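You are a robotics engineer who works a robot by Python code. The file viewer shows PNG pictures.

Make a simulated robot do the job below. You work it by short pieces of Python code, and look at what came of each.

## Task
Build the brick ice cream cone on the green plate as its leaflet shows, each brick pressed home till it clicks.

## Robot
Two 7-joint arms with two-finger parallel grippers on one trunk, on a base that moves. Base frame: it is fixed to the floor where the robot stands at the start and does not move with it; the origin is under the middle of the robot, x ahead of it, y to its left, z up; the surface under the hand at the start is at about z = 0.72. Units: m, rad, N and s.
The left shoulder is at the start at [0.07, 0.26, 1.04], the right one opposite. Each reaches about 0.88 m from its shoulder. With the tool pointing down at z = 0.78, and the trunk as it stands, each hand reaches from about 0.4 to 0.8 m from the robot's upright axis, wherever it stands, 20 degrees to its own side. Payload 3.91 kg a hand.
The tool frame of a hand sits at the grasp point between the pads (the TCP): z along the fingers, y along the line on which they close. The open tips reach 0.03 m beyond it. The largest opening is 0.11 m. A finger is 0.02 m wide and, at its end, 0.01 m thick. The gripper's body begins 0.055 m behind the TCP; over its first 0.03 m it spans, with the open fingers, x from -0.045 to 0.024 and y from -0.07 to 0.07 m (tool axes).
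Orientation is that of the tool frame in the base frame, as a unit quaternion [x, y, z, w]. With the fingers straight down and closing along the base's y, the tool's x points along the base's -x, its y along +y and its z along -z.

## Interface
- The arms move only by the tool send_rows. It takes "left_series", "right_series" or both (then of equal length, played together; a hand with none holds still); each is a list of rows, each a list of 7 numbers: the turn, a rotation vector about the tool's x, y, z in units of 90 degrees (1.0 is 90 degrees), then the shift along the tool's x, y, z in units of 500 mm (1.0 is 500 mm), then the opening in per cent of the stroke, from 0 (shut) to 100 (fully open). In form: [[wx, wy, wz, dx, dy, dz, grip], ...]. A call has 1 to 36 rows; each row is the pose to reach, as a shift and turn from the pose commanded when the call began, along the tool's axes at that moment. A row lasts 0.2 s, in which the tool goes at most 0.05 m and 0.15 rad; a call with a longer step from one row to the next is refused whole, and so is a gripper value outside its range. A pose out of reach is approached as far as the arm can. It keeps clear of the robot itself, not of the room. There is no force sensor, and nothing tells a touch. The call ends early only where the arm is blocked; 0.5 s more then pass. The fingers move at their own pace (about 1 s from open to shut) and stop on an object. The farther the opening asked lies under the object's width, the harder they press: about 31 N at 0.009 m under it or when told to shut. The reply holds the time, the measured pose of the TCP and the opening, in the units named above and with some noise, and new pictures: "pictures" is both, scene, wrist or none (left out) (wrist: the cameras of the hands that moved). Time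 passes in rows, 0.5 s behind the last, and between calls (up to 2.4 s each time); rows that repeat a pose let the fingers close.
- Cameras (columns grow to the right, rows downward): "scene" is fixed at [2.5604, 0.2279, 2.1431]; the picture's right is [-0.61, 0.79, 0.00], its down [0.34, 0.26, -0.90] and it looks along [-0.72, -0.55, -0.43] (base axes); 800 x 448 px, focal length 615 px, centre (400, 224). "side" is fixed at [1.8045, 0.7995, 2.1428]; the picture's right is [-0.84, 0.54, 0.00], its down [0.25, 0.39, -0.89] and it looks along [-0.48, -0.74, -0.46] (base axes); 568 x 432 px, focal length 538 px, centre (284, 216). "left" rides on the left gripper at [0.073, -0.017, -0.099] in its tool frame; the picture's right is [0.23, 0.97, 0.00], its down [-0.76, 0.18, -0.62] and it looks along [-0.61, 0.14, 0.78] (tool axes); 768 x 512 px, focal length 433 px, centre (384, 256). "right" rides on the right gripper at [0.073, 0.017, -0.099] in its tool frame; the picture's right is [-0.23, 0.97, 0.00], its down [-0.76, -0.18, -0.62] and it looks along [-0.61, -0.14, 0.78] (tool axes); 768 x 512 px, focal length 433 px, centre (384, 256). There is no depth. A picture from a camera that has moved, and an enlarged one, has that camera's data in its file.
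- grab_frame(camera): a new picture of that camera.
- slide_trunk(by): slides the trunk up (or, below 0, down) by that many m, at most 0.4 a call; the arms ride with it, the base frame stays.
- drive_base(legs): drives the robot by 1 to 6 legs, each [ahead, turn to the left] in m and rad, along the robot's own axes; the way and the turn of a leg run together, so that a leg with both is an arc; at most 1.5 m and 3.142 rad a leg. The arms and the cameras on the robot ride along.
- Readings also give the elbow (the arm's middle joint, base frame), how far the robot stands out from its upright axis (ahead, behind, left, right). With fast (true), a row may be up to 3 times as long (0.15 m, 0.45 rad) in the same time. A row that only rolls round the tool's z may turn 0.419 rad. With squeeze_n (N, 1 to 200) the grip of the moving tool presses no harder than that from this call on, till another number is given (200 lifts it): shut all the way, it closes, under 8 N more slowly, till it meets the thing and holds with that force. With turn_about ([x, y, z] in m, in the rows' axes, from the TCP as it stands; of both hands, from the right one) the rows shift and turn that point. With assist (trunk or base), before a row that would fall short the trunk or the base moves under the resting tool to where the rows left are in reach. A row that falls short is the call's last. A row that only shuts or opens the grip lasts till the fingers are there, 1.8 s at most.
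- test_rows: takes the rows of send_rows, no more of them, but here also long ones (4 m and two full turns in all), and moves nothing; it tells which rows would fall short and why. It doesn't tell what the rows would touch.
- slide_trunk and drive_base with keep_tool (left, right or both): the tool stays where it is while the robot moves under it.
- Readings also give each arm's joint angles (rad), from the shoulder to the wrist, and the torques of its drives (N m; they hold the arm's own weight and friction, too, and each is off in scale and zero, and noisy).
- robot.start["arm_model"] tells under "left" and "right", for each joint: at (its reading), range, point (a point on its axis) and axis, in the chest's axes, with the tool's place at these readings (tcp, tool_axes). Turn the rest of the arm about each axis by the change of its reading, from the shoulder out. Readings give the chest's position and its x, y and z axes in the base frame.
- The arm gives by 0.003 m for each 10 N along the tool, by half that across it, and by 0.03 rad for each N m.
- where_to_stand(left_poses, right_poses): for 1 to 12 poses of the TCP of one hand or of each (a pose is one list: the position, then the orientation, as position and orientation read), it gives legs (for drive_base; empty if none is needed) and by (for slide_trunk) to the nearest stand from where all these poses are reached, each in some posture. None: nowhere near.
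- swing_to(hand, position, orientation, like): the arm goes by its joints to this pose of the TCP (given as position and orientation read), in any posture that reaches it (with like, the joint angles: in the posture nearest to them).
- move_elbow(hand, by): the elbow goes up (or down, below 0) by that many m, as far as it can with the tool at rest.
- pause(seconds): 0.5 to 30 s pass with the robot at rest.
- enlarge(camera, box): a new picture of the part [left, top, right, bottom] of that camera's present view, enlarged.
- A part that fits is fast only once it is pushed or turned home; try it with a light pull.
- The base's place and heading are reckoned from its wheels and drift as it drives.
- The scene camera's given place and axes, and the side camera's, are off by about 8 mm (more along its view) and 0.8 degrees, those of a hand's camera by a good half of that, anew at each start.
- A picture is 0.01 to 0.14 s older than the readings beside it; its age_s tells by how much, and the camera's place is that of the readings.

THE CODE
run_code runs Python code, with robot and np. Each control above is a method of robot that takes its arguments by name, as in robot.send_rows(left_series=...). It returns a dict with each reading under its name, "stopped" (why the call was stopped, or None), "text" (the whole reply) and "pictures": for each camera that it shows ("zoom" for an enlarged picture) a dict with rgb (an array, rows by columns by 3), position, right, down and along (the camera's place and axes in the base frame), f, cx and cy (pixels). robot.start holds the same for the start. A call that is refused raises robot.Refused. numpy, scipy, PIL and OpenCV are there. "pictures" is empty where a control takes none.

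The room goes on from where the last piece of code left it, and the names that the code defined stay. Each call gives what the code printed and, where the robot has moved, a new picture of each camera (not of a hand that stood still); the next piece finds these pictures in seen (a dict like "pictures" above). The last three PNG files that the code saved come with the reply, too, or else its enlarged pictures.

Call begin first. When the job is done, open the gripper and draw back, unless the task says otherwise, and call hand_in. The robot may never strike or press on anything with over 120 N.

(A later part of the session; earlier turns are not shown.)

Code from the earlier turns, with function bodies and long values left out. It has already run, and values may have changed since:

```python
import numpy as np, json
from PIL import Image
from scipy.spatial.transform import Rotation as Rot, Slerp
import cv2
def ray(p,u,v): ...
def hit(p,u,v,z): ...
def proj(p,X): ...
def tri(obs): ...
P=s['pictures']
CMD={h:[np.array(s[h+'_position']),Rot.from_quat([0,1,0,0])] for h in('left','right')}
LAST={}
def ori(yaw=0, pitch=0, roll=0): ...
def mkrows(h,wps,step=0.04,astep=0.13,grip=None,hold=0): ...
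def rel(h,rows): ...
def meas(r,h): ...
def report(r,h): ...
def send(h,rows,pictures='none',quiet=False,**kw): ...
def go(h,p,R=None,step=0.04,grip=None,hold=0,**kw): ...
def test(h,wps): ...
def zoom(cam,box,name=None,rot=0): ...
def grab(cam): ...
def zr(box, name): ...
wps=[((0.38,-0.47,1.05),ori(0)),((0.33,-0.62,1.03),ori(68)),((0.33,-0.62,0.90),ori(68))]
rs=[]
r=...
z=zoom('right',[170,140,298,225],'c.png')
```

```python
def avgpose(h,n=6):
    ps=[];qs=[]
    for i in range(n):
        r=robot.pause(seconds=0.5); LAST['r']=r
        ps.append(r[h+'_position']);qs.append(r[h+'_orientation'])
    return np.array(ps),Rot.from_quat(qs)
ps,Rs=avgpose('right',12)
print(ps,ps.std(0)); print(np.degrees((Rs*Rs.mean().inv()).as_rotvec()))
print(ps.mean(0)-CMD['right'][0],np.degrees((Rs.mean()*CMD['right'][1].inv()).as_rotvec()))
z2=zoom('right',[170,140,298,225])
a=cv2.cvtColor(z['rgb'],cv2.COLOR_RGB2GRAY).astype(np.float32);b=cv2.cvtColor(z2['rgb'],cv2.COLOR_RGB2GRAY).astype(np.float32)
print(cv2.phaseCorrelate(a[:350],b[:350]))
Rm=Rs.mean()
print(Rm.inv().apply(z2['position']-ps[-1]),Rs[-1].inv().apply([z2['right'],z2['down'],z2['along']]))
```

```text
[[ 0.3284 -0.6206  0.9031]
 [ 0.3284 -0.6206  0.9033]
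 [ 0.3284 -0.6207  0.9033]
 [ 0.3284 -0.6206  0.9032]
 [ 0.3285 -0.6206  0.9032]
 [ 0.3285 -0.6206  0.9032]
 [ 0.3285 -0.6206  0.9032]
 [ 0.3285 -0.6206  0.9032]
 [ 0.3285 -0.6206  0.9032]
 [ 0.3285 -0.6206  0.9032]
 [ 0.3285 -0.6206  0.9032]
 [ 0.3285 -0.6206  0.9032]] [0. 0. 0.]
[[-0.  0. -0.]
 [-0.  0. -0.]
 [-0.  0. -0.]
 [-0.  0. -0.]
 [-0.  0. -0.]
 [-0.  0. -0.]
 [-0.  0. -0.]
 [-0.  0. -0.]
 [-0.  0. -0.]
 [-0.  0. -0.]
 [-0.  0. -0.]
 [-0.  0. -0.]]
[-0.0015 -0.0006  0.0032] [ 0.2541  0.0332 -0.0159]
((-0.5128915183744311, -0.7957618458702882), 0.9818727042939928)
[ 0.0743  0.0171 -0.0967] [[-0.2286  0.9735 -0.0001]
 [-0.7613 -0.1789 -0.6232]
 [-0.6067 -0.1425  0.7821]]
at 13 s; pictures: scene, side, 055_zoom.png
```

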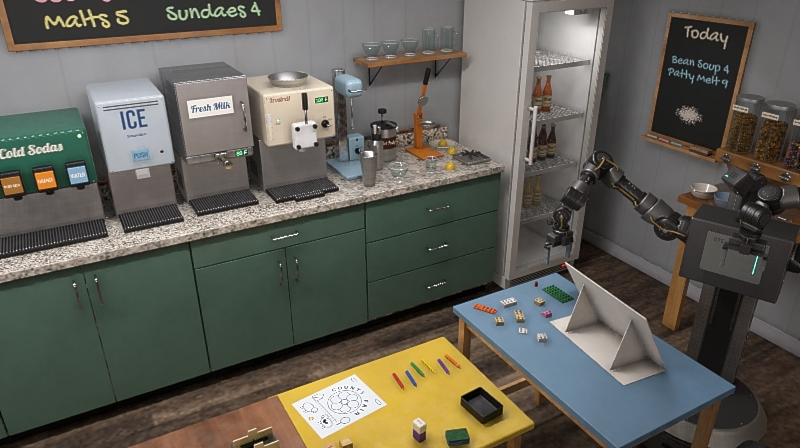

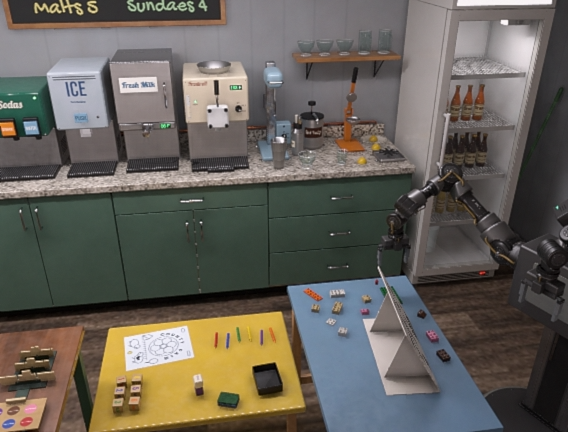

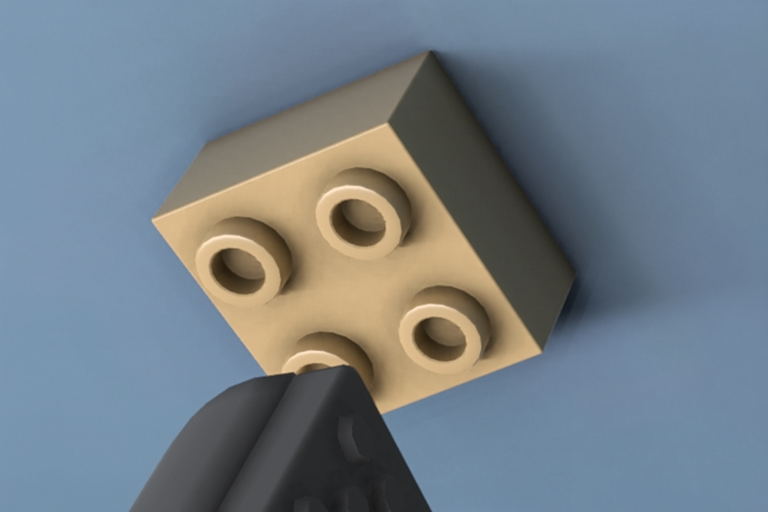

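```python
p=grab('right')
U=np.array([0.921,-0.389,0]);V=np.array([0.389,0.921,0])
def uv(X): return np.array([X@U,X@V,X[2]])
for n,(u,v,z_) in dict(lfront=(451,288,.72),lrear=(237,307,.72),g1=(318,28,.7264),g2=(427,0,.7264),g3=(453,195,.7264),g4=(369,211,.7264),bs=(520,278,.735),te1=(594,0,.72),te2=(571,310,.72)).items():
    X=hit(p,u,v,z_);print(n,X,uv(X))
A=hit(p,451,288,.72)
# leaflet top right corner: intersect scene ray with plane of the edge in the first right picture
o,d1=ray(P['right'],411,1);_,d2=ray(P['right'],358,345);n=np.cross(d1,d2)
for c,(u,v) in (('scene',(565.6,262.5)),('side',(378.5,265))):
    o2,d=ray(P[c],u,v);X=o2+d*((o-o2)@n)/(d@n);print(c,X,uv(X))
print(hit(P['right'],411,1,.72),(A-o)@n/np.linalg.norm(n))
```

```text
lfront [ 0.3863 -0.4362  0.72  ] [ 0.5254 -0.2515  0.72  ]
lrear [ 0.5573 -0.5287  0.72  ] [ 0.7189 -0.2702  0.72  ]
g1 [ 0.3453 -0.6613  0.7264] [ 0.5753 -0.4748  0.7264]
g2 [ 0.2875 -0.6374  0.7264] [ 0.5127 -0.4752  0.7264]
g3 [ 0.3369 -0.5214  0.7264] [ 0.5131 -0.3491  0.7264]
g4 [ 0.3949 -0.5456  0.7264] [ 0.5759 -0.3489  0.7264]
bs [ 0.3293 -0.4265  0.735 ] [ 0.4692 -0.2647  0.735 ]
te1 [ 0.2109 -0.5821  0.72  ] [ 0.4207 -0.4541  0.72  ]
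te2 [ 0.3099 -0.348   0.72  ] [ 0.4208 -0.2     0.72  ]
scene [ 0.5444 -0.517   0.9951] [ 0.7025 -0.2643  0.9951]
side [ 0.5125 -0.5045  0.9923] [ 0.6682 -0.2653  0.9923]
[ 0.3954 -0.4391  0.72  ] 0.0005149950623580772
at 13 s; pictures: none, as the robot has not moved
```

```python
CAMP={'right':np.array([0.073,0.017,-0.099]),'left':np.array([0.073,-0.017,-0.099])}
def camR0(h):
    sg=1 if h=='right' else -1
    al=np.array([-0.6067,-0.1418*sg,0.7821]);al/=np.linalg.norm(al)
    ri=np.array([-0.2276*sg,0.9738,0]);ri-=al*(al@ri);ri/=np.linalg.norm(ri)
    return np.array([ri,np.cross(al,ri),al]).T
def aim(h,X,R,dist,u=384,v=130):
    d=camR0(h)@np.array([(u-384)/433.3,(v-256)/433.3,1]);d/=np.linalg.norm(d)
    return np.array(X)-R.apply(CAMP[h]+d*dist)
PC=np.array([0.341,-0.5914,0.7264])
def boxof(p,X,m=12):
    q=proj(p,X);l,t=q.min(0)-m;r_,b=q.max(0)+m
    w=max(r_-l,(b-t)*1.5,128);cx,cy=(l+r_)/2,(t+b)/2
    w=min(768,int(np.ceil(w/6)*6));hh=w*2//3
    l=int(np.clip(cx-w/2,0,768-w));t=int(np.clip(cy-hh/2,0,512-hh))
    return [l,t,l+w,t+hh]
corn=np.array([PC+a*0.032*U+b*0.064*V for a in(-1,1) for b in(-1,1)])
CAL=[]
views=[((68,0,0),0.24),((68,15,0),0.22),((30,5,0),0.24),((0,10,0),0.26),((68,10,15),0.24),((68,5,-15),0.24),((110,10,0),0.24),((150,10,0),0.27),((90,25,0),0.25),((68,-10,0),0.27),((68,0,0),0.21)]
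for o,d in views:
    R=ori(*o);T=aim('right',PC,R,d);print(o,T,uv(T))
test('right',[(aim('right',PC,ori(*o),d),ori(*o)) for o,d in views])
```

```text
(68, 0, 0) [ 0.3316 -0.6046  0.8494] [ 0.5406 -0.4279  0.8494]
(68, 15, 0) [ 0.326  -0.6232  0.8252] [ 0.5426 -0.4472  0.8252]
(30, 5, 0) [ 0.3162 -0.6014  0.8476] [ 0.5252 -0.4309  0.8476]
(0, 10, 0) [ 0.2936 -0.5859  0.8617] [ 0.4983 -0.4254  0.8617]
(68, 10, 15) [ 0.2946 -0.6115  0.8397] [ 0.5092 -0.4486  0.8397]
(68, 5, -15) [ 0.3574 -0.6262  0.8444] [ 0.5727 -0.4377  0.8444]
(110, 10, 0) [ 0.3501 -0.6274  0.8448] [ 0.5665 -0.4416  0.8448]
(150, 10, 0) [ 0.3834 -0.6232  0.8702] [ 0.5956 -0.4248  0.8702]
(90, 25, 0) [ 0.3364 -0.665   0.838 ] [ 0.5685 -0.4816  0.838 ]
(68, -10, 0) [ 0.335  -0.5893  0.8795] [ 0.5378 -0.4124  0.8795]
(68, 0, 0) [ 0.3382 -0.5953  0.8217] [ 0.543  -0.4167  0.8217]
every row is in reach
at 13 s; pictures: scene, side
```

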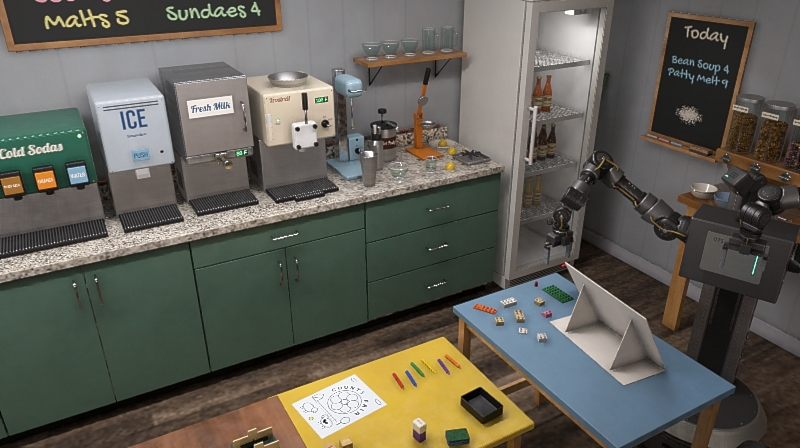

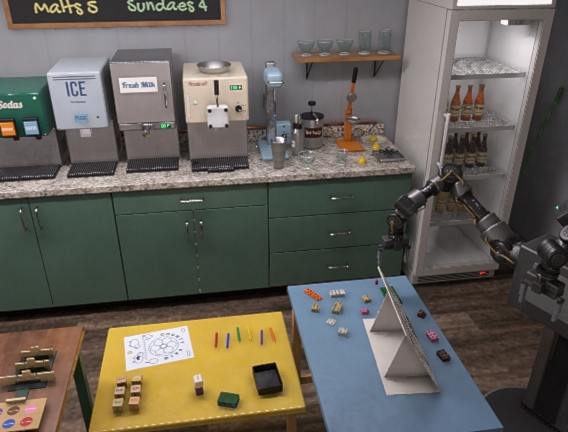

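```python
for o,d in views:
    R=ori(*o);T=aim('right',PC,R,d)
    r=go('right',T,R,hold=2)
    if r['stopped']: break
    r=robot.pause(seconds=0.5)
    p=grab('right'); z=zoom('right',boxof(p,corn))
    CAL.append(dict(cmd=(T,R),meas=meas(r,'right'),full=p,zoom=z,q=r['right_joint angles']))
    print('   cam->tcp err mm',(p['position']-R.apply(CAMP['right'])-T)*1000)
def sheet(ims,name,cols=3,scale=0.5):
    ims=[cv2.resize(i,None,fx=scale,fy=scale,interpolation=cv2.INTER_AREA) for i in ims]
    while len(ims)%cols: ims.append(np.zeros_like(ims[0]))
    Image.fromarray(np.vstack([np.hstack(ims[i:i+cols]) for i in range(0,len(ims),cols)])).save(name)
sheet([c['zoom']['rgb'] for c in CAL],'a.png')
```

```text
right t=14.4 pos [ 0.33   -0.6031  0.8515] err(mm) [-1.6083  1.5311  2.0945] rot err(deg) [ 0.1   0.06 -0.02] w 0.1101 stopped None
   cam->tcp err mm [-2.1999 -1.3528  1.3945]
right t=16.1 pos [ 0.324  -0.6233  0.8271] err(mm) [-1.9581 -0.0677  1.9266] rot err(deg) [-0.17  0.07 -0.11] w 0.1101 stopped None
   cam->tcp err mm [-1.2829 -1.0006  1.8937]
right t=18.3 pos [ 0.315  -0.6033  0.8477] err(mm) [-1.221  -1.9255  0.1384] rot err(deg) [-0.07  0.11  0.16] w 0.1101 stopped None
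   cam->tcp err mm [-1.7693 -1.9726  0.0775]
right t=20.4 pos [ 0.2919 -0.586   0.8613] err(mm) [-1.6953 -0.0806 -0.4302] rot err(deg) [ 0.12  0.02 -0.1 ] w 0.1101 stopped None
   cam->tcp err mm [-0.2131 -0.1806 -1.0499]
right t=23.4 pos [ 0.2938 -0.61    0.8391] err(mm) [-0.833   1.5038 -0.6118] rot err(deg) [ 0.08 -0.03  0.04] w 0.1101 stopped None
   cam->tcp err mm [-1.0856  0.3979 -1.5763]
right t=25.9 pos [ 0.3565 -0.6252  0.8452] err(mm) [-0.8565  1.0291  0.8465] rot err(deg) [-0.12 -0.08 -0.05] w 0.1101 stopped None
   cam->tcp err mm [-1.2807  0.1863 -0.6371]
right t=28.2 pos [ 0.3497 -0.6283  0.845 ] err(mm) [-0.3974 -0.9369  0.2044] rot err(deg) [0.2  0.08 0.04] w 0.1101 stopped None
   cam->tcp err mm [ 0.8095 -0.9128  0.2847]
right t=30.5 pos [ 0.3827 -0.6231  0.8699] err(mm) [-0.7273  0.1223 -0.2975] rot err(deg) [ 0.07  0.08 -0.03] w 0.1101 stopped None
   cam->tcp err mm [ 0.4253 -1.9142 -0.3172]
right t=33.5 pos [ 0.3368 -0.6644  0.8376] err(mm) [ 0.416   0.5534 -0.4296] rot err(deg) [-0.17  0.33 -0.01] w 0.1101 stopped None
   cam->tcp err mm [0.316  0.953  0.0971]
right t=35.9 pos [ 0.3347 -0.5884  0.8783] err(mm) [-0.3055  0.8985 -1.2343] rot err(deg) [ 0.02 -0.3   0.01] w 0.1101 stopped None
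   cam->tcp err mm [-1.5525 -0.353  -1.7065]
right t=37.4 pos [ 0.3373 -0.5945  0.8207] err(mm) [-0.8708  0.8127 -0.9548] rot err(deg) [ 0.16 -0.03  0.08] w 0.1101 stopped None
   cam->tcp err mm [ 0.0376 -0.4712 -1.9548]
at 38 s; pictures: scene, right, side, a.png
```

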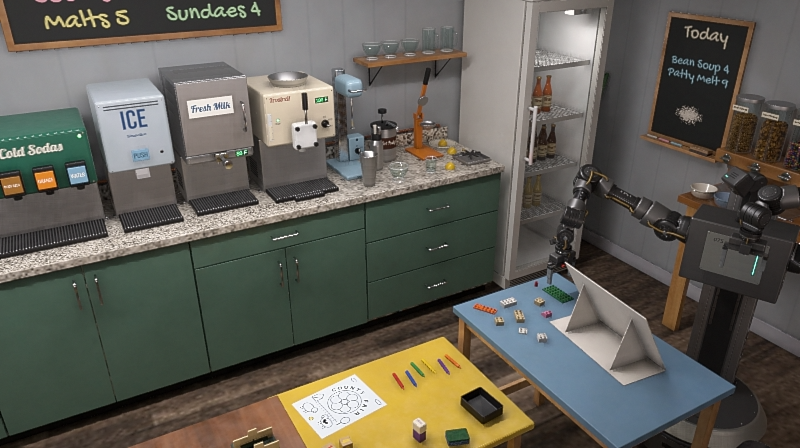

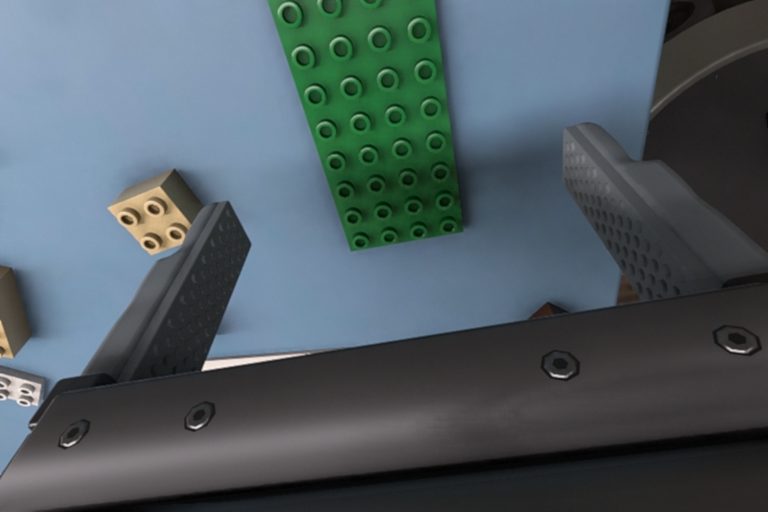

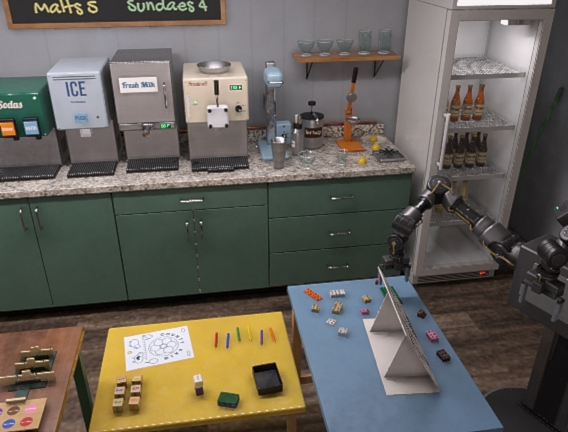

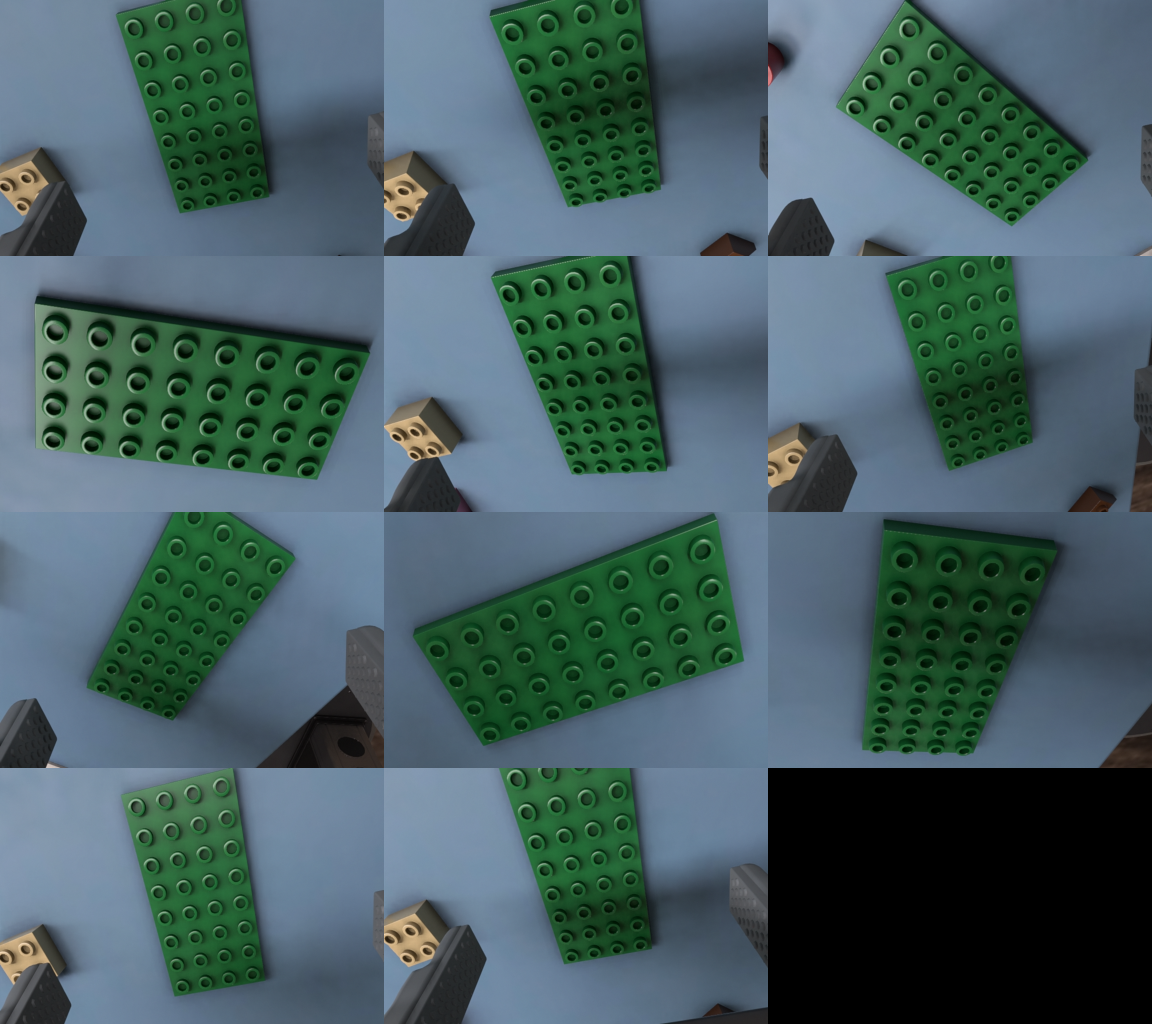

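```python
from scipy.optimize import least_squares
from scipy.ndimage import map_coordinates, gaussian_filter
DIM=dict(pitch=0.016,gap=0.0002,ro=0.0047,ri=0.0029,hs=0.0040,hb=0.0192,hp=0.0064,lip=0.0034,rr=0.0079)
def part(nx,ny,kind='brick',D=None):
    D=D or DIM; pt=D['pitch']; h=D['hp'] if kind=='plate' else D['hb']
    a=nx*pt/2-D['gap']/2; b=ny*pt/2-D['gap']/2
    studs=[((i-(nx-1)/2)*pt,(j-(ny-1)/2)*pt) for i in range(nx) for j in range(ny)]
    planes=[((1,0,0),a),((-1,0,0),a),((0,1,0),b),((0,-1,0),b),((0,0,1),h),((0,0,-1),0)]
    cyl=[];circ=[]
    if kind=='slope': # slope falls toward +x
        studs=[s_ for s_ in studs if s_[0]<0]
        prof=[(-a,0),(a,0),(a,D['lip']),(0,h),(-a,h)]
        n=np.array([h-D['lip'],0,a]);n/=np.linalg.norm(n);planes.append((n,n[2]*h))
    else: prof=[(-a,0),(a,0),(a,h),(-a,h)]
    segs=[]
    if kind=='round':
        planes=None;cyl.append((0,0,0,h,D['rr']));circ+=[(0,0,h,D['rr'],'top'),(0,0,0,D['rr'],'bot')]
    else:
        for i,(x,z) in enumerate(prof):
            x2,z2=prof[(i+1)%len(prof)]
            segs.append(((x,-b,z),(x,b,z),'bot' if z==0 else 'top'))
            for y in(-b,b): segs.append(((x,y,z),(x2,y,z2),'bot' if z==z2==0 else('top' if z==z2 else 'vert')))
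    for x,y in studs:
        cyl.append((x,y,h,h+D['hs'],D['ro']))
        circ+=[(x,y,h+D['hs'],D['ro'],'so'),(x,y,h+D['hs'],D['ri'],'si'),(x,y,h,D['ro'],'sb')]
    X=[];T=[];L=[]
    for p0,p1,l in segs:
        p0=np.array(p0);p1=np.array(p1);d=p1-p0;ln=np.linalg.norm(d)
        n=max(2,int(round(ln/0.001)))
        for t in (np.arange(n)+.5)/n: X.append(p0+d*t);T.append(d/ln);L.append(l)
    for x,y,z,r_,l in circ:
        n=18 if l in('so','si','sb') else 48
        for t in np.arange(n)*2*np.pi/n: X.append((x+r_*np.cos(t),y+r_*np.sin(t),z));T.append((-np.sin(t),np.cos(t),0));L.append(l)
    return dict(X=np.array(X),T=np.array(T),L=np.array(L),planes=None if planes is None else (np.array([q[0] for q in planes],float),np.array([q[1] for q in planes],float)),cyl=cyl,h=h,a=a,b=b,studs=studs,nx=nx,ny=ny,kind=kind)
def boxocc(lo,hi):
    return dict(planes=(np.array([(1,0,0),(-1,0,0),(0,1,0),(0,-1,0),(0,0,1),(0,0,-1)],float),np.array([hi[0],-lo[0],hi[1],-lo[1],hi[2],-lo[2]],float)),cyl=[])
def occluded(m,Xl,Cl,eps=5e-5):
    d=Cl-Xl; occ=np.zeros(len(Xl),bool)
    if m['planes'] is not None:
        N,o=m['planes'];num=(o-eps)[None]-Xl@N.T;den=d@N.T
        with np.errstate(all='ignore'): t=num/den
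        lo=np.where(den<0,t,0).max(1).clip(0);hi=np.where(den>0,t,1).min(1).clip(None,1)
        occ|=lo<hi
    for x,y,z0,z1,r_ in m['cyl']:
        px=Xl[:,0]-x;py=Xl[:,1]-y;A=d[:,0]**2+d[:,1]**2;B=px*d[:,0]+py*d[:,1];C=px**2+py**2-(r_-eps)**2
        disc=B*B-A*C;ok=disc>0;sq=np.sqrt(disc.clip(0))
        ta=(z0+eps-Xl[:,2])/d[:,2];tb=(z1-eps-Xl[:,2])/d[:,2]
        lo=np.maximum(np.maximum((-B-sq)/A,np.minimum(ta,tb)),0);hi=np.minimum(np.minimum((-B+sq)/A,np.maximum(ta,tb)),1)
        occ|=ok&(lo<hi)
    return occ
def H(p,R): M=np.eye(4);M[:3,:3]=R.as_matrix() if hasattr(R,'as_matrix') else R;M[:3,3]=p;return M
def tf(M,X): return np.asarray(X)@M[:3,:3].T+M[:3,3]
inv=np.linalg.inv
def Hc(p):
    return H(p['position'],Rot.from_matrix(np.array([p['right'],p['down'],p['along']]).T))
def dH(x): return H(x[:3],Rot.from_rotvec(x[3:]))
def h6(M): return np.r_[M[:3,3],Rot.from_matrix(M[:3,:3]).as_rotvec()]
def Hz(x,y,z,yaw=0): return H((x,y,z),Rot.from_euler('z',yaw,degrees=True))
def pj(p,Xc): return np.c_[p['cx']-.5+p['f']*Xc[:,0]/Xc[:,2],p['cy']-.5+p['f']*Xc[:,1]/Xc[:,2]]
def grads(p,sg):
    k=('g',sg)
    if k not in p:
        I=np.sqrt(p['rgb'].astype(np.float32)+4)*16
        I=cv2.GaussianBlur(I,(0,0),sg)
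        p[k]=(cv2.Sobel(I,cv2.CV_32F,1,0)/8*sg,cv2.Sobel(I,cv2.CV_32F,0,1)/8*sg)
    return p[k]
def gsample(p,sg,Q,N):
    gx,gy=grads(p,sg);mx=Q[...,0].astype(np.float32);my=Q[...,1].astype(np.float32)
    a=cv2.remap(gx,mx,my,cv2.INTER_LINEAR,borderValue=0);b=cv2.remap(gy,mx,my,cv2.INTER_LINEAR,borderValue=0)
    gn=a*N[:,None,0,None]+b*N[:,None,1,None];gt=-a*N[:,None,1,None]+b*N[:,None,0,None]
    return (np.linalg.norm(gn,axis=2)-0.7*np.linalg.norm(gt,axis=2)).clip(0)
def visible(p,m,M,occs=(),labels=None):
    # M: model->camera ; occs: list of (model, model->camera)
    v=~occluded(m,m['X'],inv(M)[:3,3]); Xc=tf(M,m['X'])
    for om,OM in occs:
        Oi=inv(OM); v&=~occluded(om,tf(Oi,Xc),Oi[:3,3])
    q=pj(p,Xc);hh,w=p['rgb'].shape[:2]
    v&=(q[:,0]>4)&(q[:,0]<w-5)&(q[:,1]>4)&(q[:,1]<hh-5)
    if labels is not None: v&=np.isin(m['L'],labels)
    return v
def normals(p,M,X,T):
    q=pj(p,tf(M,X));t=pj(p,tf(M,X+T*1e-4))-q;t/=np.linalg.norm(t,axis=1)[:,None]+1e-12
    return q,np.c_[-t[:,1],t[:,0]]
def match(p,m,M,rng,sg,occs=(),labels=None):
    v=visible(p,m,M,occs,labels);X=m['X'][v];q,N=normals(p,M,X,m['T'][v])
    if len(X)==0: return np.where(v)[0],q,N,np.zeros(0)
    ss=np.arange(-rng-1,rng+1.01,0.5);G=gsample(p,sg,q[:,None]+N[:,None]*ss[None,:,None],N)
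    pk=(G[:,1:-1]>=G[:,:-2])&(G[:,1:-1]>G[:,2:])
    sc=G[:,1:-1]*pk*np.exp(-0.5*(ss[1:-1]/(0.7*rng))**2);k=sc.argmax(1)+1;i=np.arange(len(k))
    g0,g1,g2=G[i,k-1],G[i,k],G[i,k+1];off=ss[k]+0.5*(0.5*(g0-g2)/(g0-2*g1+g2-1e-9)).clip(-1,1)
    w=np.sqrt((g1/6).clip(0,1))*(sc.max(1)>0.8)
    return np.where(v)[0],q+N*off[:,None],N,w
def coarse(p,m,M,rng,occs=(),labels=('top','so','si','vert','bot'),sg=2.0,st=2):
    v=visible(p,m,M,occs,labels);q,N=normals(p,M,m['X'][v],m['T'][v])
    g=np.arange(-rng,rng+.1,st);D=np.array([(a,b) for a in g for b in g])
    sc=np.sqrt(gsample(p,sg,q[:,None]+D[None],N)).mean(0);d=D[sc.argmax()]
    return d,sc.max()
def shiftpx(p,m,M,d):
    z=tf(M,[[0,0,m['h']]])[0,2];M=M.copy();M[:2,3]+=d*z/p['f'];return M
def fit(items,fun,x0,sched=((6,1.5),(4,1.2),(3,1.0),(2,1.0),(2,1.0)),labels=('top','so','si','vert','bot'),prior=None,verbose=False):
    # items: list of (picture, model, occs); fun(x)-> list of model->camera transforms
    x=np.array(x0,float)
    for rng,sg in sched:
        Ms=fun(x);mt=[match(p,m,M,rng,sg,oc,labels) for (p,m,oc),M in zip(items,Ms)]
        def res(y):
            out=[w*((pj(p,tf(M,m['X'][i]))-q)*N).sum(1) for (p,m,oc),M,(i,q,N,w) in zip(items,fun(y),mt)]
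            if prior is not None: out.append(prior(y))
            return np.concatenate(out)
        so=least_squares(res,x,loss='soft_l1',f_scale=max(0.4,rng/6),x_scale=1e-3);x=so.x
    ww=np.concatenate([t[3] for t in mt]);e=so.fun[:len(ww)][ww>0]/ww[ww>0]
    return x,dict(n=len(ww),inl=round(float((np.abs(e)<1).sum()/max(1,len(ww))),2),mad=round(float(np.median(np.abs(e))),2))
def draw(p,lst,img=None,labels=None):
    img=(p['rgb'].copy() if img is None else img)
    for m,M,oc,col in lst:
        v=visible(p,m,M,oc,labels)
        for u_,v_ in pj(p,tf(M,m['X'][v])): cv2.circle(img,(int(round(u_*16)),int(round(v_*16))),14,col,-1,cv2.LINE_AA,4)
    return img
def save(img,n): Image.fromarray(img).save(n)
mP=part(8,4,'plate');HP=Hz(PC[0],PC[1],0.72,67.1)
ims=[]
for c in CAL:
    p=c['zoom'];M=inv(Hc(p))@HP
    d,sc=coarse(p,mP,M,24);M=shiftpx(p,mP,M,d)
    x,info=fit([(p,mP,())],lambda x:[M@dH(x)],np.zeros(6));c['M']=M@dH(x)
    W=Hc(p)@c['M'];print(d,info,W[:3,3],Rot.from_matrix(W[:3,:3]).as_euler('xyz',degrees=True))
    ims.append(draw(p,[(mP,c['M'],(),(255,0,0))]))
save(ims[3],'a.png');save(ims[8],'b.png')
```

```text
[0. 0.] {'n': 1507, 'inl': 0.94, 'mad': 0.34} [ 0.3412 -0.5909  0.7191] [ 0.3057 -0.6433 67.209 ]
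[-4.  2.] {'n': 1472, 'inl': 0.93, 'mad': 0.35} [ 0.3425 -0.591   0.7193] [-0.0265 -0.6061 67.0865]
[4. 6.] {'n': 1732, 'inl': 0.86, 'mad': 0.31} [ 0.3426 -0.5899  0.7194] [ 0.0507 -0.1899 67.2644]
[16. 14.] {'n': 1676, 'inl': 0.83, 'mad': 0.47} [ 0.3458 -0.5889  0.719 ] [-0.2086 -0.0185 67.1001]
[2. 4.] {'n': 1657, 'inl': 0.88, 'mad': 0.34} [ 0.3426 -0.589   0.7181] [ 0.0432 -0.4699 67.2353]
[-2.  4.] {'n': 1652, 'inl': 0.92, 'mad': 0.38} [ 0.3422 -0.5902  0.7186] [-0.041 -0.673 66.986]
[-2. -2.] {'n': 1651, 'inl': 0.92, 'mad': 0.36} [ 0.3419 -0.5918  0.72  ] [ 0.0573 -0.6768 67.0321]
[  4. -16.] {'n': 1672, 'inl': 0.85, 'mad': 0.46} [ 0.3429 -0.5943  0.7196] [ 0.2379 -0.3579 66.946 ]
[0. 2.] {'n': 1714, 'inl': 0.83, 'mad': 0.47} [ 0.3414 -0.59    0.7195] [-0.2758 -0.6508 67.0583]
[0. 2.] {'n': 1531, 'inl': 0.9, 'mad': 0.43} [ 0.3417 -0.5905  0.7182] [ 0.5519 -0.2912 67.1958]
[-4.  4.] {'n': 1374, 'inl': 0.94, 'mad': 0.35} [ 0.3428 -0.5908  0.719 ] [ 0.1294 -0.5821 67.2064]
at 38 s; pictures: a.png, b.png
```

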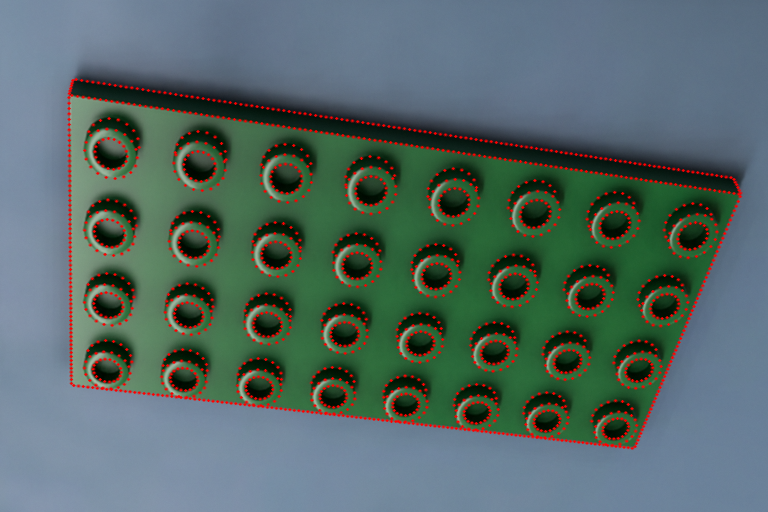

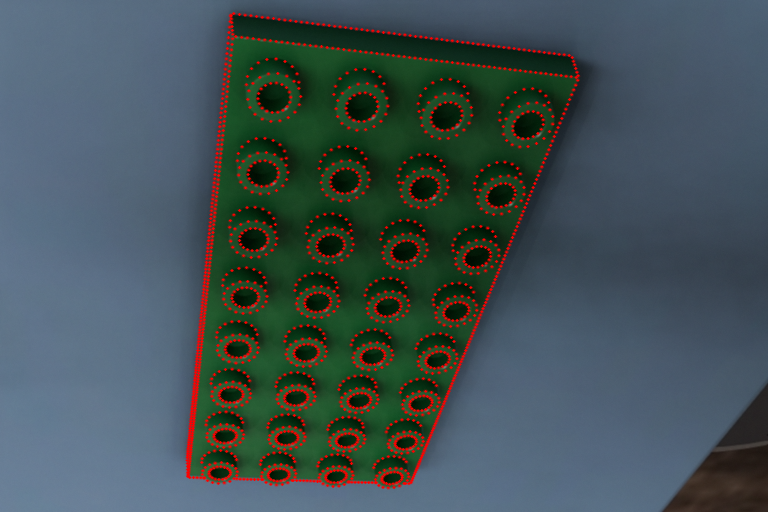

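```python
keys=['gap','ro','ri','hs','hp']
for it in range(3):
    mP=part(8,4,'plate')
    mts=[match(c['zoom'],mP,c['M'],2.5,1.0,(),('top','so','si','vert','sb','bot')) for c in CAL]
    # linearise the model in its dimensions
    dX=[]
    for k in keys:
        D=dict(DIM);D[k]+=1e-6;m2=part(8,4,'plate',D);dX.append((m2['X']-mP['X'])/1e-6)
    dX=np.array(dX)
    def res(x):
        X=mP['X']+np.tensordot(x[:5],dX,1)
        return np.concatenate([w*((pj(c['zoom'],tf(c['M']@dH(x[5+6*j:11+6*j]),X[i]))-q)*N).sum(1) for j,(c,(i,q,N,w)) in enumerate(zip(CAL,mts))])
    so=least_squares(res,np.zeros(5+6*len(CAL)),loss='soft_l1',f_scale=0.4,x_scale=1e-3,max_nfev=12)
    for k,v in zip(keys,so.x): DIM[k]+=v
    for j,c in enumerate(CAL): c['M']=c['M']@dH(so.x[5+6*j:11+6*j])
    print({k:round(DIM[k]*1000,3) for k in keys},np.median(np.abs(so.fun)))
def handeye(CAL,src,h='right',scale=True):
    X0=H(CAMP[h],camR0(h))
    def res(x):
        X=X0@dH(x[:6]);W=HP@dH(x[6:12]);out=[]
        for c in CAL:
            M=c['M'].copy();M[:3,3]*=1+x[12]*scale
            T=W@inv(M)@inv(X)
            Tm={'cmd':lambda:H(*c['cmd']),'meas':lambda:H(*c['meas']),'cam':lambda:Hc(c['full'])@inv(X0)}[src]()
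            out+=list((T[:3,3]-Tm[:3,3])*1000)+list(Rot.from_matrix(T[:3,:3]@Tm[:3,:3].T).as_rotvec()*300)
        return np.array(out+[x[12]*1e-3])
    so=least_squares(res,np.zeros(13),x_scale=1e-3);x=so.x;e=so.fun[:-1].reshape(-1,6)
    X=X0@dH(x[:6]);W=HP@dH(x[6:12])
    print(src,'cam in tool',X[:3,3],'drot deg',np.degrees(x[3:6]),'scale',x[12],'\n  plate',W[:3,3],Rot.from_matrix(W[:3,:3]).as_euler('xyz',degrees=True),'rms mm',e[:,:3].std(0),'deg',np.degrees(e[:,3:].std(0)/300))
    return X,W,e
for src in('cmd','meas','cam'):
    X,W,e=handeye(CAL,src)
    if src=='cmd': print(e)
```

```text
{'gap': np.float64(0.594), 'ro': np.float64(4.614), 'ri': np.float64(2.908), 'hs': np.float64(4.143), 'hp': np.float64(6.059)} 0.24673589994778672
{'gap': np.float64(0.609), 'ro': np.float64(4.613), 'ri': np.float64(2.908), 'hs': np.float64(4.142), 'hp': np.float64(6.057)} 0.25217282673822683
{'gap': np.float64(0.61), 'ro': np.float64(4.613), 'ri': np.float64(2.908), 'hs': np.float64(4.141), 'hp': np.float64(6.056)} 0.25362071285295834
cmd cam in tool [ 0.0718  0.0163 -0.0991] drot deg [ 0.3199 -0.8507  0.9335] scale -0.0005233147698145688 
  plate [ 0.3451 -0.5917  0.7199] [ 0.0591 -0.0107 65.8955] rms mm [0.5153 0.4416 0.9005] deg [0.1529 0.1403 0.1148]
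[[-0.5211  0.4015  1.6113  0.4712  0.3766 -0.5523]
 [-0.8803  0.0009  1.6447 -1.6362  0.1287 -0.527 ]
 [-0.4123 -1.1085 -0.1195  0.3074 -0.2619  1.3378]
 [ 0.3423 -0.1889 -0.461   1.1916  0.6117  0.1466]
 [-0.1267  0.3734 -0.5477 -1.1387 -0.5026 -0.1276]
 [-0.4475 -0.0938  0.2942  0.0371 -0.7839 -0.7868]
 [ 0.923  -0.0972  0.0691  0.7247  1.1385 -0.2324]
 [ 0.1378 -0.3354  0.0867  0.1088  0.4148 -0.4874]
 [ 0.5851  0.4832 -0.3583 -0.7217 -0.0371  0.5044]
 [ 0.0024  0.1148 -0.6612  0.4467 -1.6243  0.0356]
 [ 0.3973  0.45   -1.558   0.2886  0.6017  0.6303]]
meas cam in tool [ 0.0707  0.0152 -0.0946] drot deg [ 0.3853 -0.5399  0.6132] scale -0.014842528284801386 
  plate [ 0.3439 -0.5913  0.7187] [ 0.0941  0.0176 66.324 ] rms mm [0.476  0.6393 0.2272] deg [0.0969 0.0853 0.0668]
cam cam in tool [ 0.0708  0.0148 -0.0989] drot deg [ 0.4086 -0.461   0.601 ] scale -0.005958855510796484 
  plate [ 0.3445 -0.592   0.7205] [ 0.1351  0.0396 66.3803] rms mm [0.4344 0.5716 0.5467] deg [0.0906 0.0814 0.0595]
at 38 s; pictures: none, as the robot has not moved
```

```python
views2=[((68,0,0),0.32,120,90),((68,0,0),0.32,660,70),((68,0,0),0.42,384,150),((20,0,0),0.36,384,200),((130,0,0),0.36,384,120),((68,20,0),0.40,150,100),((68,20,0),0.30,384,200),((68,0,0),0.25,384,140)]
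wp=[]
for o,d,u,v in views2:
    R=ori(*o);T=aim('right',PC,R,d,u,v);print(o,T,uv(T));wp.append((T,R))
r=test('right',wp)
```

```text
(68, 0, 0) [ 0.2064 -0.5077  0.8925] [ 0.3875 -0.3873  0.8925]
(68, 0, 0) [ 0.4743 -0.6828  0.8938] [ 0.7024 -0.4443  0.8938]
(68, 0, 0) [ 0.2827 -0.6741  1.0087] [ 0.5226 -0.5109  1.0087]
(20, 0, 0) [ 0.2304 -0.6046  0.9354] [ 0.4474 -0.4672  0.9354]
(130, 0, 0) [ 0.3657 -0.6403  0.9632] [ 0.5858 -0.4474  0.9632]
(68, 20, 0) [ 0.1393 -0.5953  0.9516] [ 0.3599 -0.494   0.9516]
(68, 20, 0) [ 0.2762 -0.7027  0.8478] [ 0.5278 -0.5397  0.8478]
(68, 0, 0) [ 0.3266 -0.6118  0.8566] [ 0.5388 -0.4364  0.8566]
every row is in reach
at 38 s; pictures: scene, side
```

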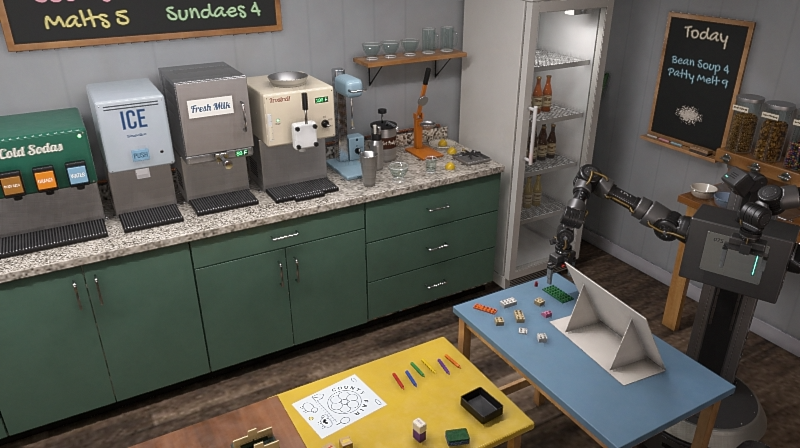

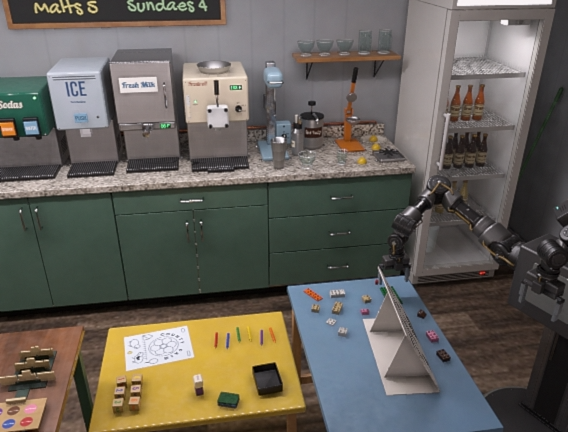

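```python
XC,HPw,_=handeye(CAL,'cam')
mP=part(8,4,'plate');ims=[]
for T,R in wp:
    r=go('right',T,R,hold=2)
    if r['stopped']: break
    r=robot.pause(seconds=0.5)
    p=grab('right'); z=zoom('right',boxof(p,corn))
    c=dict(cmd=(T,R),meas=meas(r,'right'),full=p,zoom=z,q=r['right_joint angles'])
    M=inv(H(T,R)@XC)@HPw
    d,sc=coarse(z,mP,M,20);M=shiftpx(z,mP,M,d)
    x,info=fit([(z,mP,())],lambda x:[M@dH(x)],np.zeros(6));c['M']=M@dH(x);print(d,info)
    CAL.append(c);ims.append(draw(z,[(mP,c['M'],(),(255,0,0))]))
sheet(ims,'a.png')
for src in('cmd','meas','cam'):
    X,W,e=handeye(CAL,src)
    if src=='cmd': print(e)
```

```text
cam cam in tool [ 0.0708  0.0148 -0.0989] drot deg [ 0.4086 -0.461   0.601 ] scale -0.005958855510796484 
  plate [ 0.3445 -0.592   0.7205] [ 0.1351  0.0396 66.3803] rms mm [0.4344 0.5716 0.5467] deg [0.0906 0.0814 0.0595]
right t=39.9 pos [ 0.2053 -0.5093  0.894 ] err(mm) [-1.0573 -1.6492  1.4561] rot err(deg) [ 0.16 -0.03  0.08] w 0.1101 stopped None
[ 2. -4.] {'n': 1426, 'inl': 0.92, 'mad': 0.22}
right t=42.8 pos [ 0.4716 -0.6796  0.895 ] err(mm) [-2.6843  3.1796  1.2312] rot err(deg) [ 0.22 -0.13  0.08] w 0.1101 stopped None
[-14.   4.] {'n': 1270, 'inl': 0.79, 'mad': 0.3}
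right t=45.2 pos [ 0.2822 -0.6742  1.0073] err(mm) [-0.4877 -0.1042 -1.38  ] rot err(deg) [ 0.16 -0.03  0.08] w 0.1101 stopped None
[-8.  4.] {'n': 1740, 'inl': 0.96, 'mad': 0.2}
right t=47.7 pos [ 0.2285 -0.6041  0.9347] err(mm) [-1.8686  0.5191 -0.7026] rot err(deg) [ 0.11  0.02 -0.08] w 0.1101 stopped None
[-12.   8.] {'n': 1740, 'inl': 0.94, 'mad': 0.18}
right t=51.7 pos [ 0.3649 -0.6415  0.9623] err(mm) [-0.7669 -1.2292 -0.9256] rot err(deg) [-0.36  0.04  0.2 ] w 0.1101 stopped None
[-6. 10.] {'n': 1740, 'inl': 0.94, 'mad': 0.25}
right t=54.9 pos [ 0.1374 -0.594   0.9508] err(mm) [-1.9462  1.2754 -0.8138] rot err(deg) [ 0.38 -0.19  0.12] w 0.1101 stopped None
[-10. -10.] {'n': 1711, 'inl': 0.92, 'mad': 0.3}
right t=57.2 pos [ 0.2749 -0.7035  0.8482] err(mm) [-1.3485 -0.8109  0.3973] rot err(deg) [0.08 0.01 0.23] w 0.1101 stopped None
[-6.  8.] {'n': 1704, 'inl': 0.92, 'mad': 0.42}
right t=59.1 pos [ 0.3257 -0.6125  0.8575] err(mm) [-0.8829 -0.733   0.9304] rot err(deg) [0.   0.   0.08] w 0.1101 stopped None
[2. 6.] {'n': 1608, 'inl': 0.97, 'mad': 0.2}
cmd cam in tool [ 0.073   0.0146 -0.1   ] drot deg [ 0.3928 -0.1588  0.4224] scale 0.004274851411692983 
  plate [ 0.3447 -0.592   0.7193] [ 0.1629  0.0163 66.6943] rms mm [0.6524 0.8578 1.0049] deg [0.1597 0.196  0.113 ]
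[[-0.5377  0.4576  1.2892  0.1803 -0.2452 -0.7178]
 [-0.6762 -0.0417  1.3772 -1.4928  0.5614 -0.8617]
 [-0.1    -1.3721 -0.3763 -0.2903 -0.216   1.0816]
 [ 0.5899 -0.9697 -0.5506  0.8053  1.0875 -0.1669]
 [-0.1202 -0.092  -0.8046 -0.0987 -0.8693 -0.2688]
 [-0.1158  0.2745  0.0176 -1.1487 -0.6484 -0.9197]
 [ 0.8554  0.0038 -0.2123  1.041   1.3025 -0.5473]
 [-0.016  -0.1943 -0.1336  0.6352  0.8234 -0.8014]
 [ 1.1663  0.3867 -0.4839 -0.5485  1.2247  0.2244]
 [-0.1797  0.2204 -0.9529 -0.0854 -2.9313  0.1483]
 [ 0.2243  0.6635 -2.0399 -0.002  -0.0236  0.4655]
 [ 1.3213  0.1146  2.4568  1.1855  1.6917  0.5215]
 [-0.4125  1.2797  1.5384  0.0339 -0.4298  0.7168]
 [-1.1138  0.1598 -0.11    0.1101 -0.1689  0.3848]
 [-0.6559  0.8588 -0.1574  0.7623  0.9179  0.3702]
 [-0.2012 -0.5003 -0.5416 -1.5173 -0.447   0.3258]
 [ 0.4374  1.7416 -0.2982  1.5834 -0.3944  0.5623]
 [-0.8862 -1.4056 -0.4246 -0.4708  0.0902  0.8052]
 [ 0.4209 -1.5852  0.4068 -0.3759 -0.7079 -0.0015]]
meas cam in tool [ 0.0721  0.0139 -0.0987] drot deg [ 0.4224 -0.0399  0.1649] scale -0.0007619205735383684 
  plate [ 0.3439 -0.5916  0.7193] [ 0.1048  0.0177 66.9813] rms mm [0.7746 0.7051 0.476 ] deg [0.1002 0.1472 0.0677]
cam cam in tool [ 0.0721  0.0137 -0.1003] drot deg [ 0.4392 -0.1384  0.2657] scale 0.0024565800676815855 
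  plate [ 0.3446 -0.5921  0.7195] [ 0.1322  0.0215 66.8566] rms mm [0.6264 0.7216 0.7049] deg [0.1048 0.1405 0.0538]
at 60 s; pictures: scene, right, side, a.png
```

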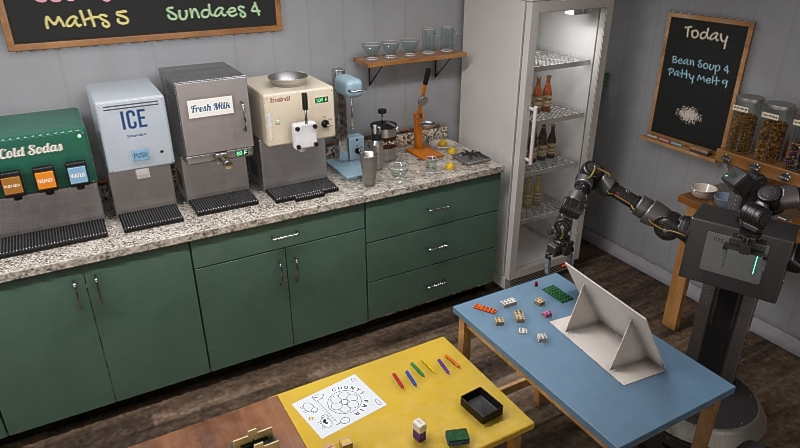

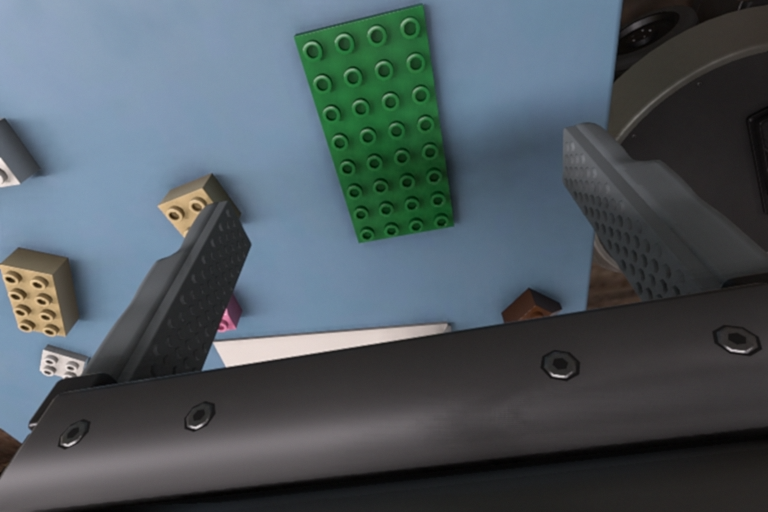

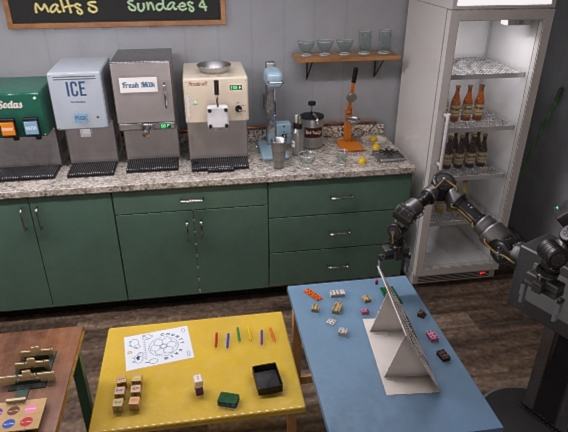

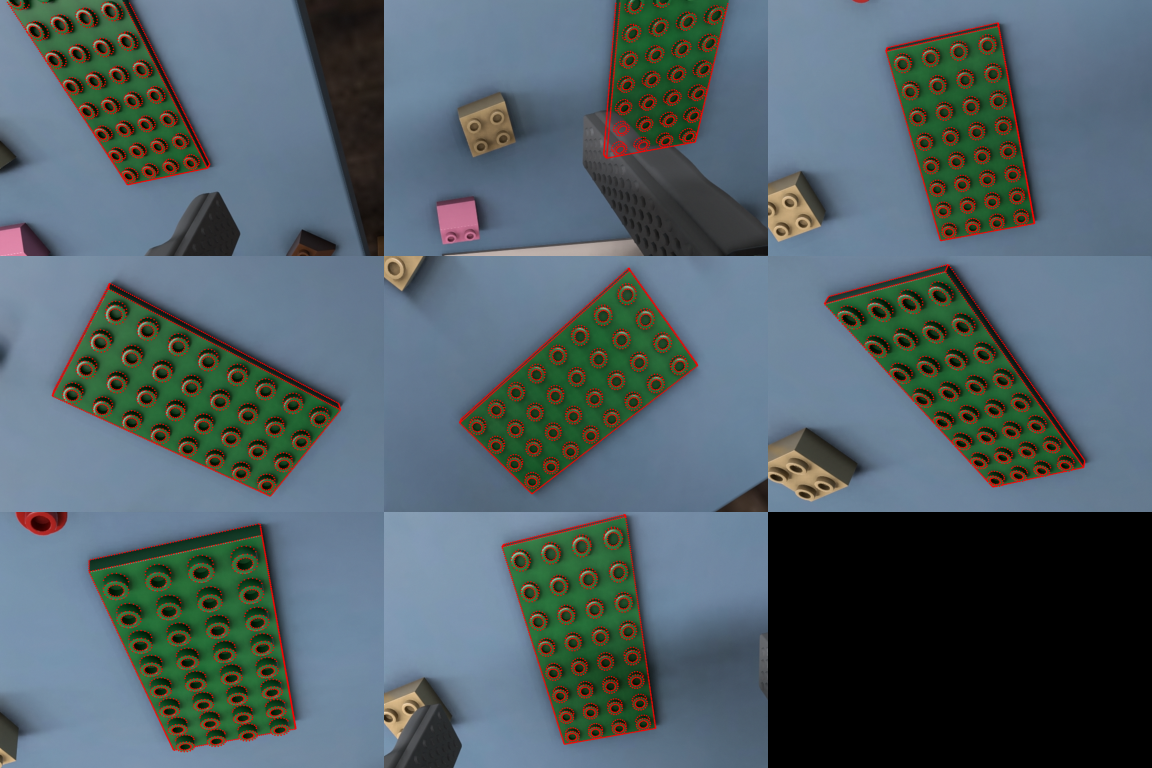

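```python
Xa,Wa,_=handeye(CAL,'meas',scale=False);Xb,Wb,_=handeye(CAL,'cam',scale=False)
XC={'right':Xa@dH(h6(inv(Xa)@Xb)/2)};W=Wa@dH(h6(inv(Wa)@Wb)/2)
ZT=0.7195
HPw=Hz(W[0,3],W[1,3],ZT,66.9);print(XC,HPw)
zl=zoom('right',[130,180,310,300],'a.png');zr_=zoom('right',[520,110,700,230],'b.png')
```

```text
meas cam in tool [ 0.0722  0.0139 -0.0989] drot deg [ 0.4225 -0.0388  0.1636] scale 0.0 
  plate [ 0.3439 -0.5916  0.7193] [ 0.1047  0.0178 66.983 ] rms mm [0.7579 0.7099 0.4985] deg [0.1003 0.1473 0.0677]
cam cam in tool [ 0.0718  0.0137 -0.0997] drot deg [ 0.4388 -0.1417  0.2696] scale 0.0 
  plate [ 0.3446 -0.5921  0.7196] [ 0.1326  0.0212 66.8514] rms mm [0.6709 0.7341 0.6849] deg [0.1047 0.1402 0.0538]
{'right': array([[-0.2314, -0.7653, -0.6006,  0.072 ],
       [ 0.9729, -0.1828, -0.142 ,  0.0138],
       [-0.0011, -0.6172,  0.7868, -0.0993],
       [ 0.    ,  0.    ,  0.    ,  1.    ]])} [[ 0.3923 -0.9198  0.      0.3443]
 [ 0.9198  0.3923  0.     -0.5918]
 [ 0.      0.      1.      0.7195]
 [ 0.      0.      0.      1.    ]]
at 60 s; pictures: a.png, b.png
```

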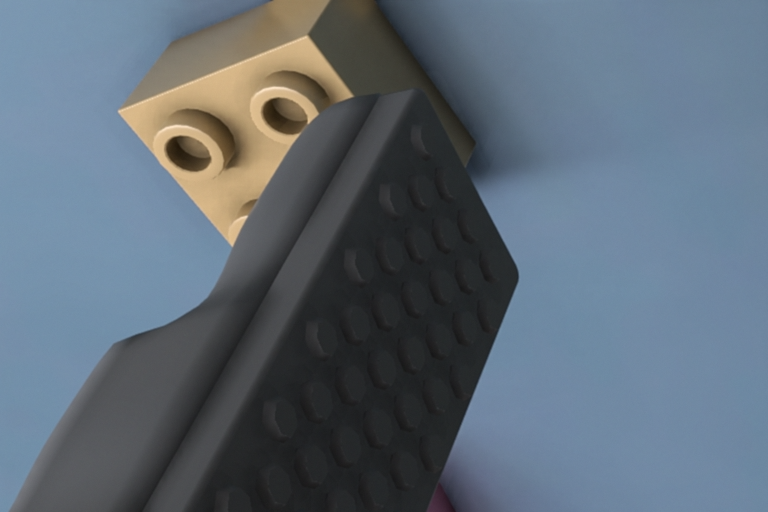

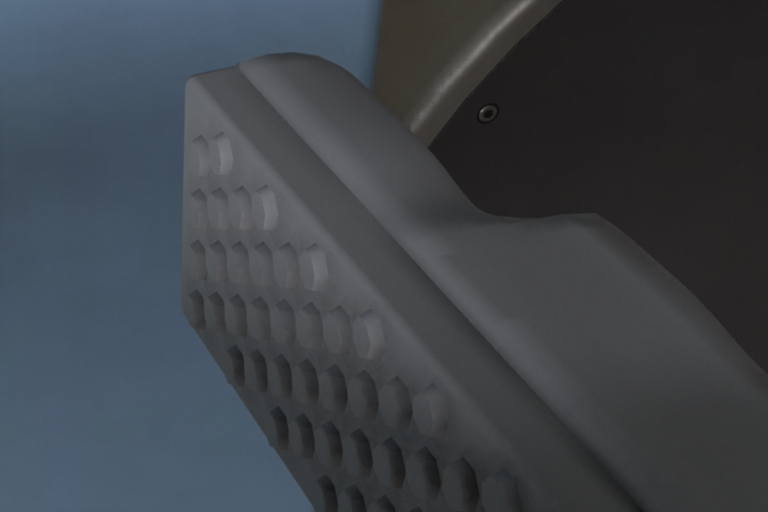

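```python
def rayM(p,M,u,v): # M camera->frame
    d=M[:3,:3]@np.array([(u-p['cx'])/p['f'],(v-p['cy'])/p['f'],1]);return M[:3,3],d
def hitM(p,M,u,v,val,ax=2):
    o,d=rayM(p,M,u,v);return o+d*(val-o[ax])/d[ax]
for (u,v) in((423,88),(520,272),(180,512),(428,512)): print('L',hitM(zl,XC['right'],u,v,-0.055,1)*1000)
for (u,v) in((188,76),(181,305),(560,500),(320,512)): print('R',hitM(zr_,XC['right'],u,v,0.055,1)*1000)
for c in CAL: c['W']=HPw@inv(c['M'])
save(CAL[12]['full']['rgb'],'a.png');save(CAL[13]['full']['rgb'],'b.png');save(CAL[14]['full']['rgb'],'c.png')
```

```text
L [ 10.0156 -55.      28.4927]
L [ -8.7043 -55.      28.4194]
L [ 10.8677 -55.     -20.9227]
L [ -9.1418 -55.      -0.7053]
R [10.7768 55.     26.8088]
R [-8.1162 55.     27.4007]
R [ 11.3617  55.     -26.8767]
R [-8.1861 55.     -0.3929]
at 60 s; pictures: a.png, b.png, c.png
```

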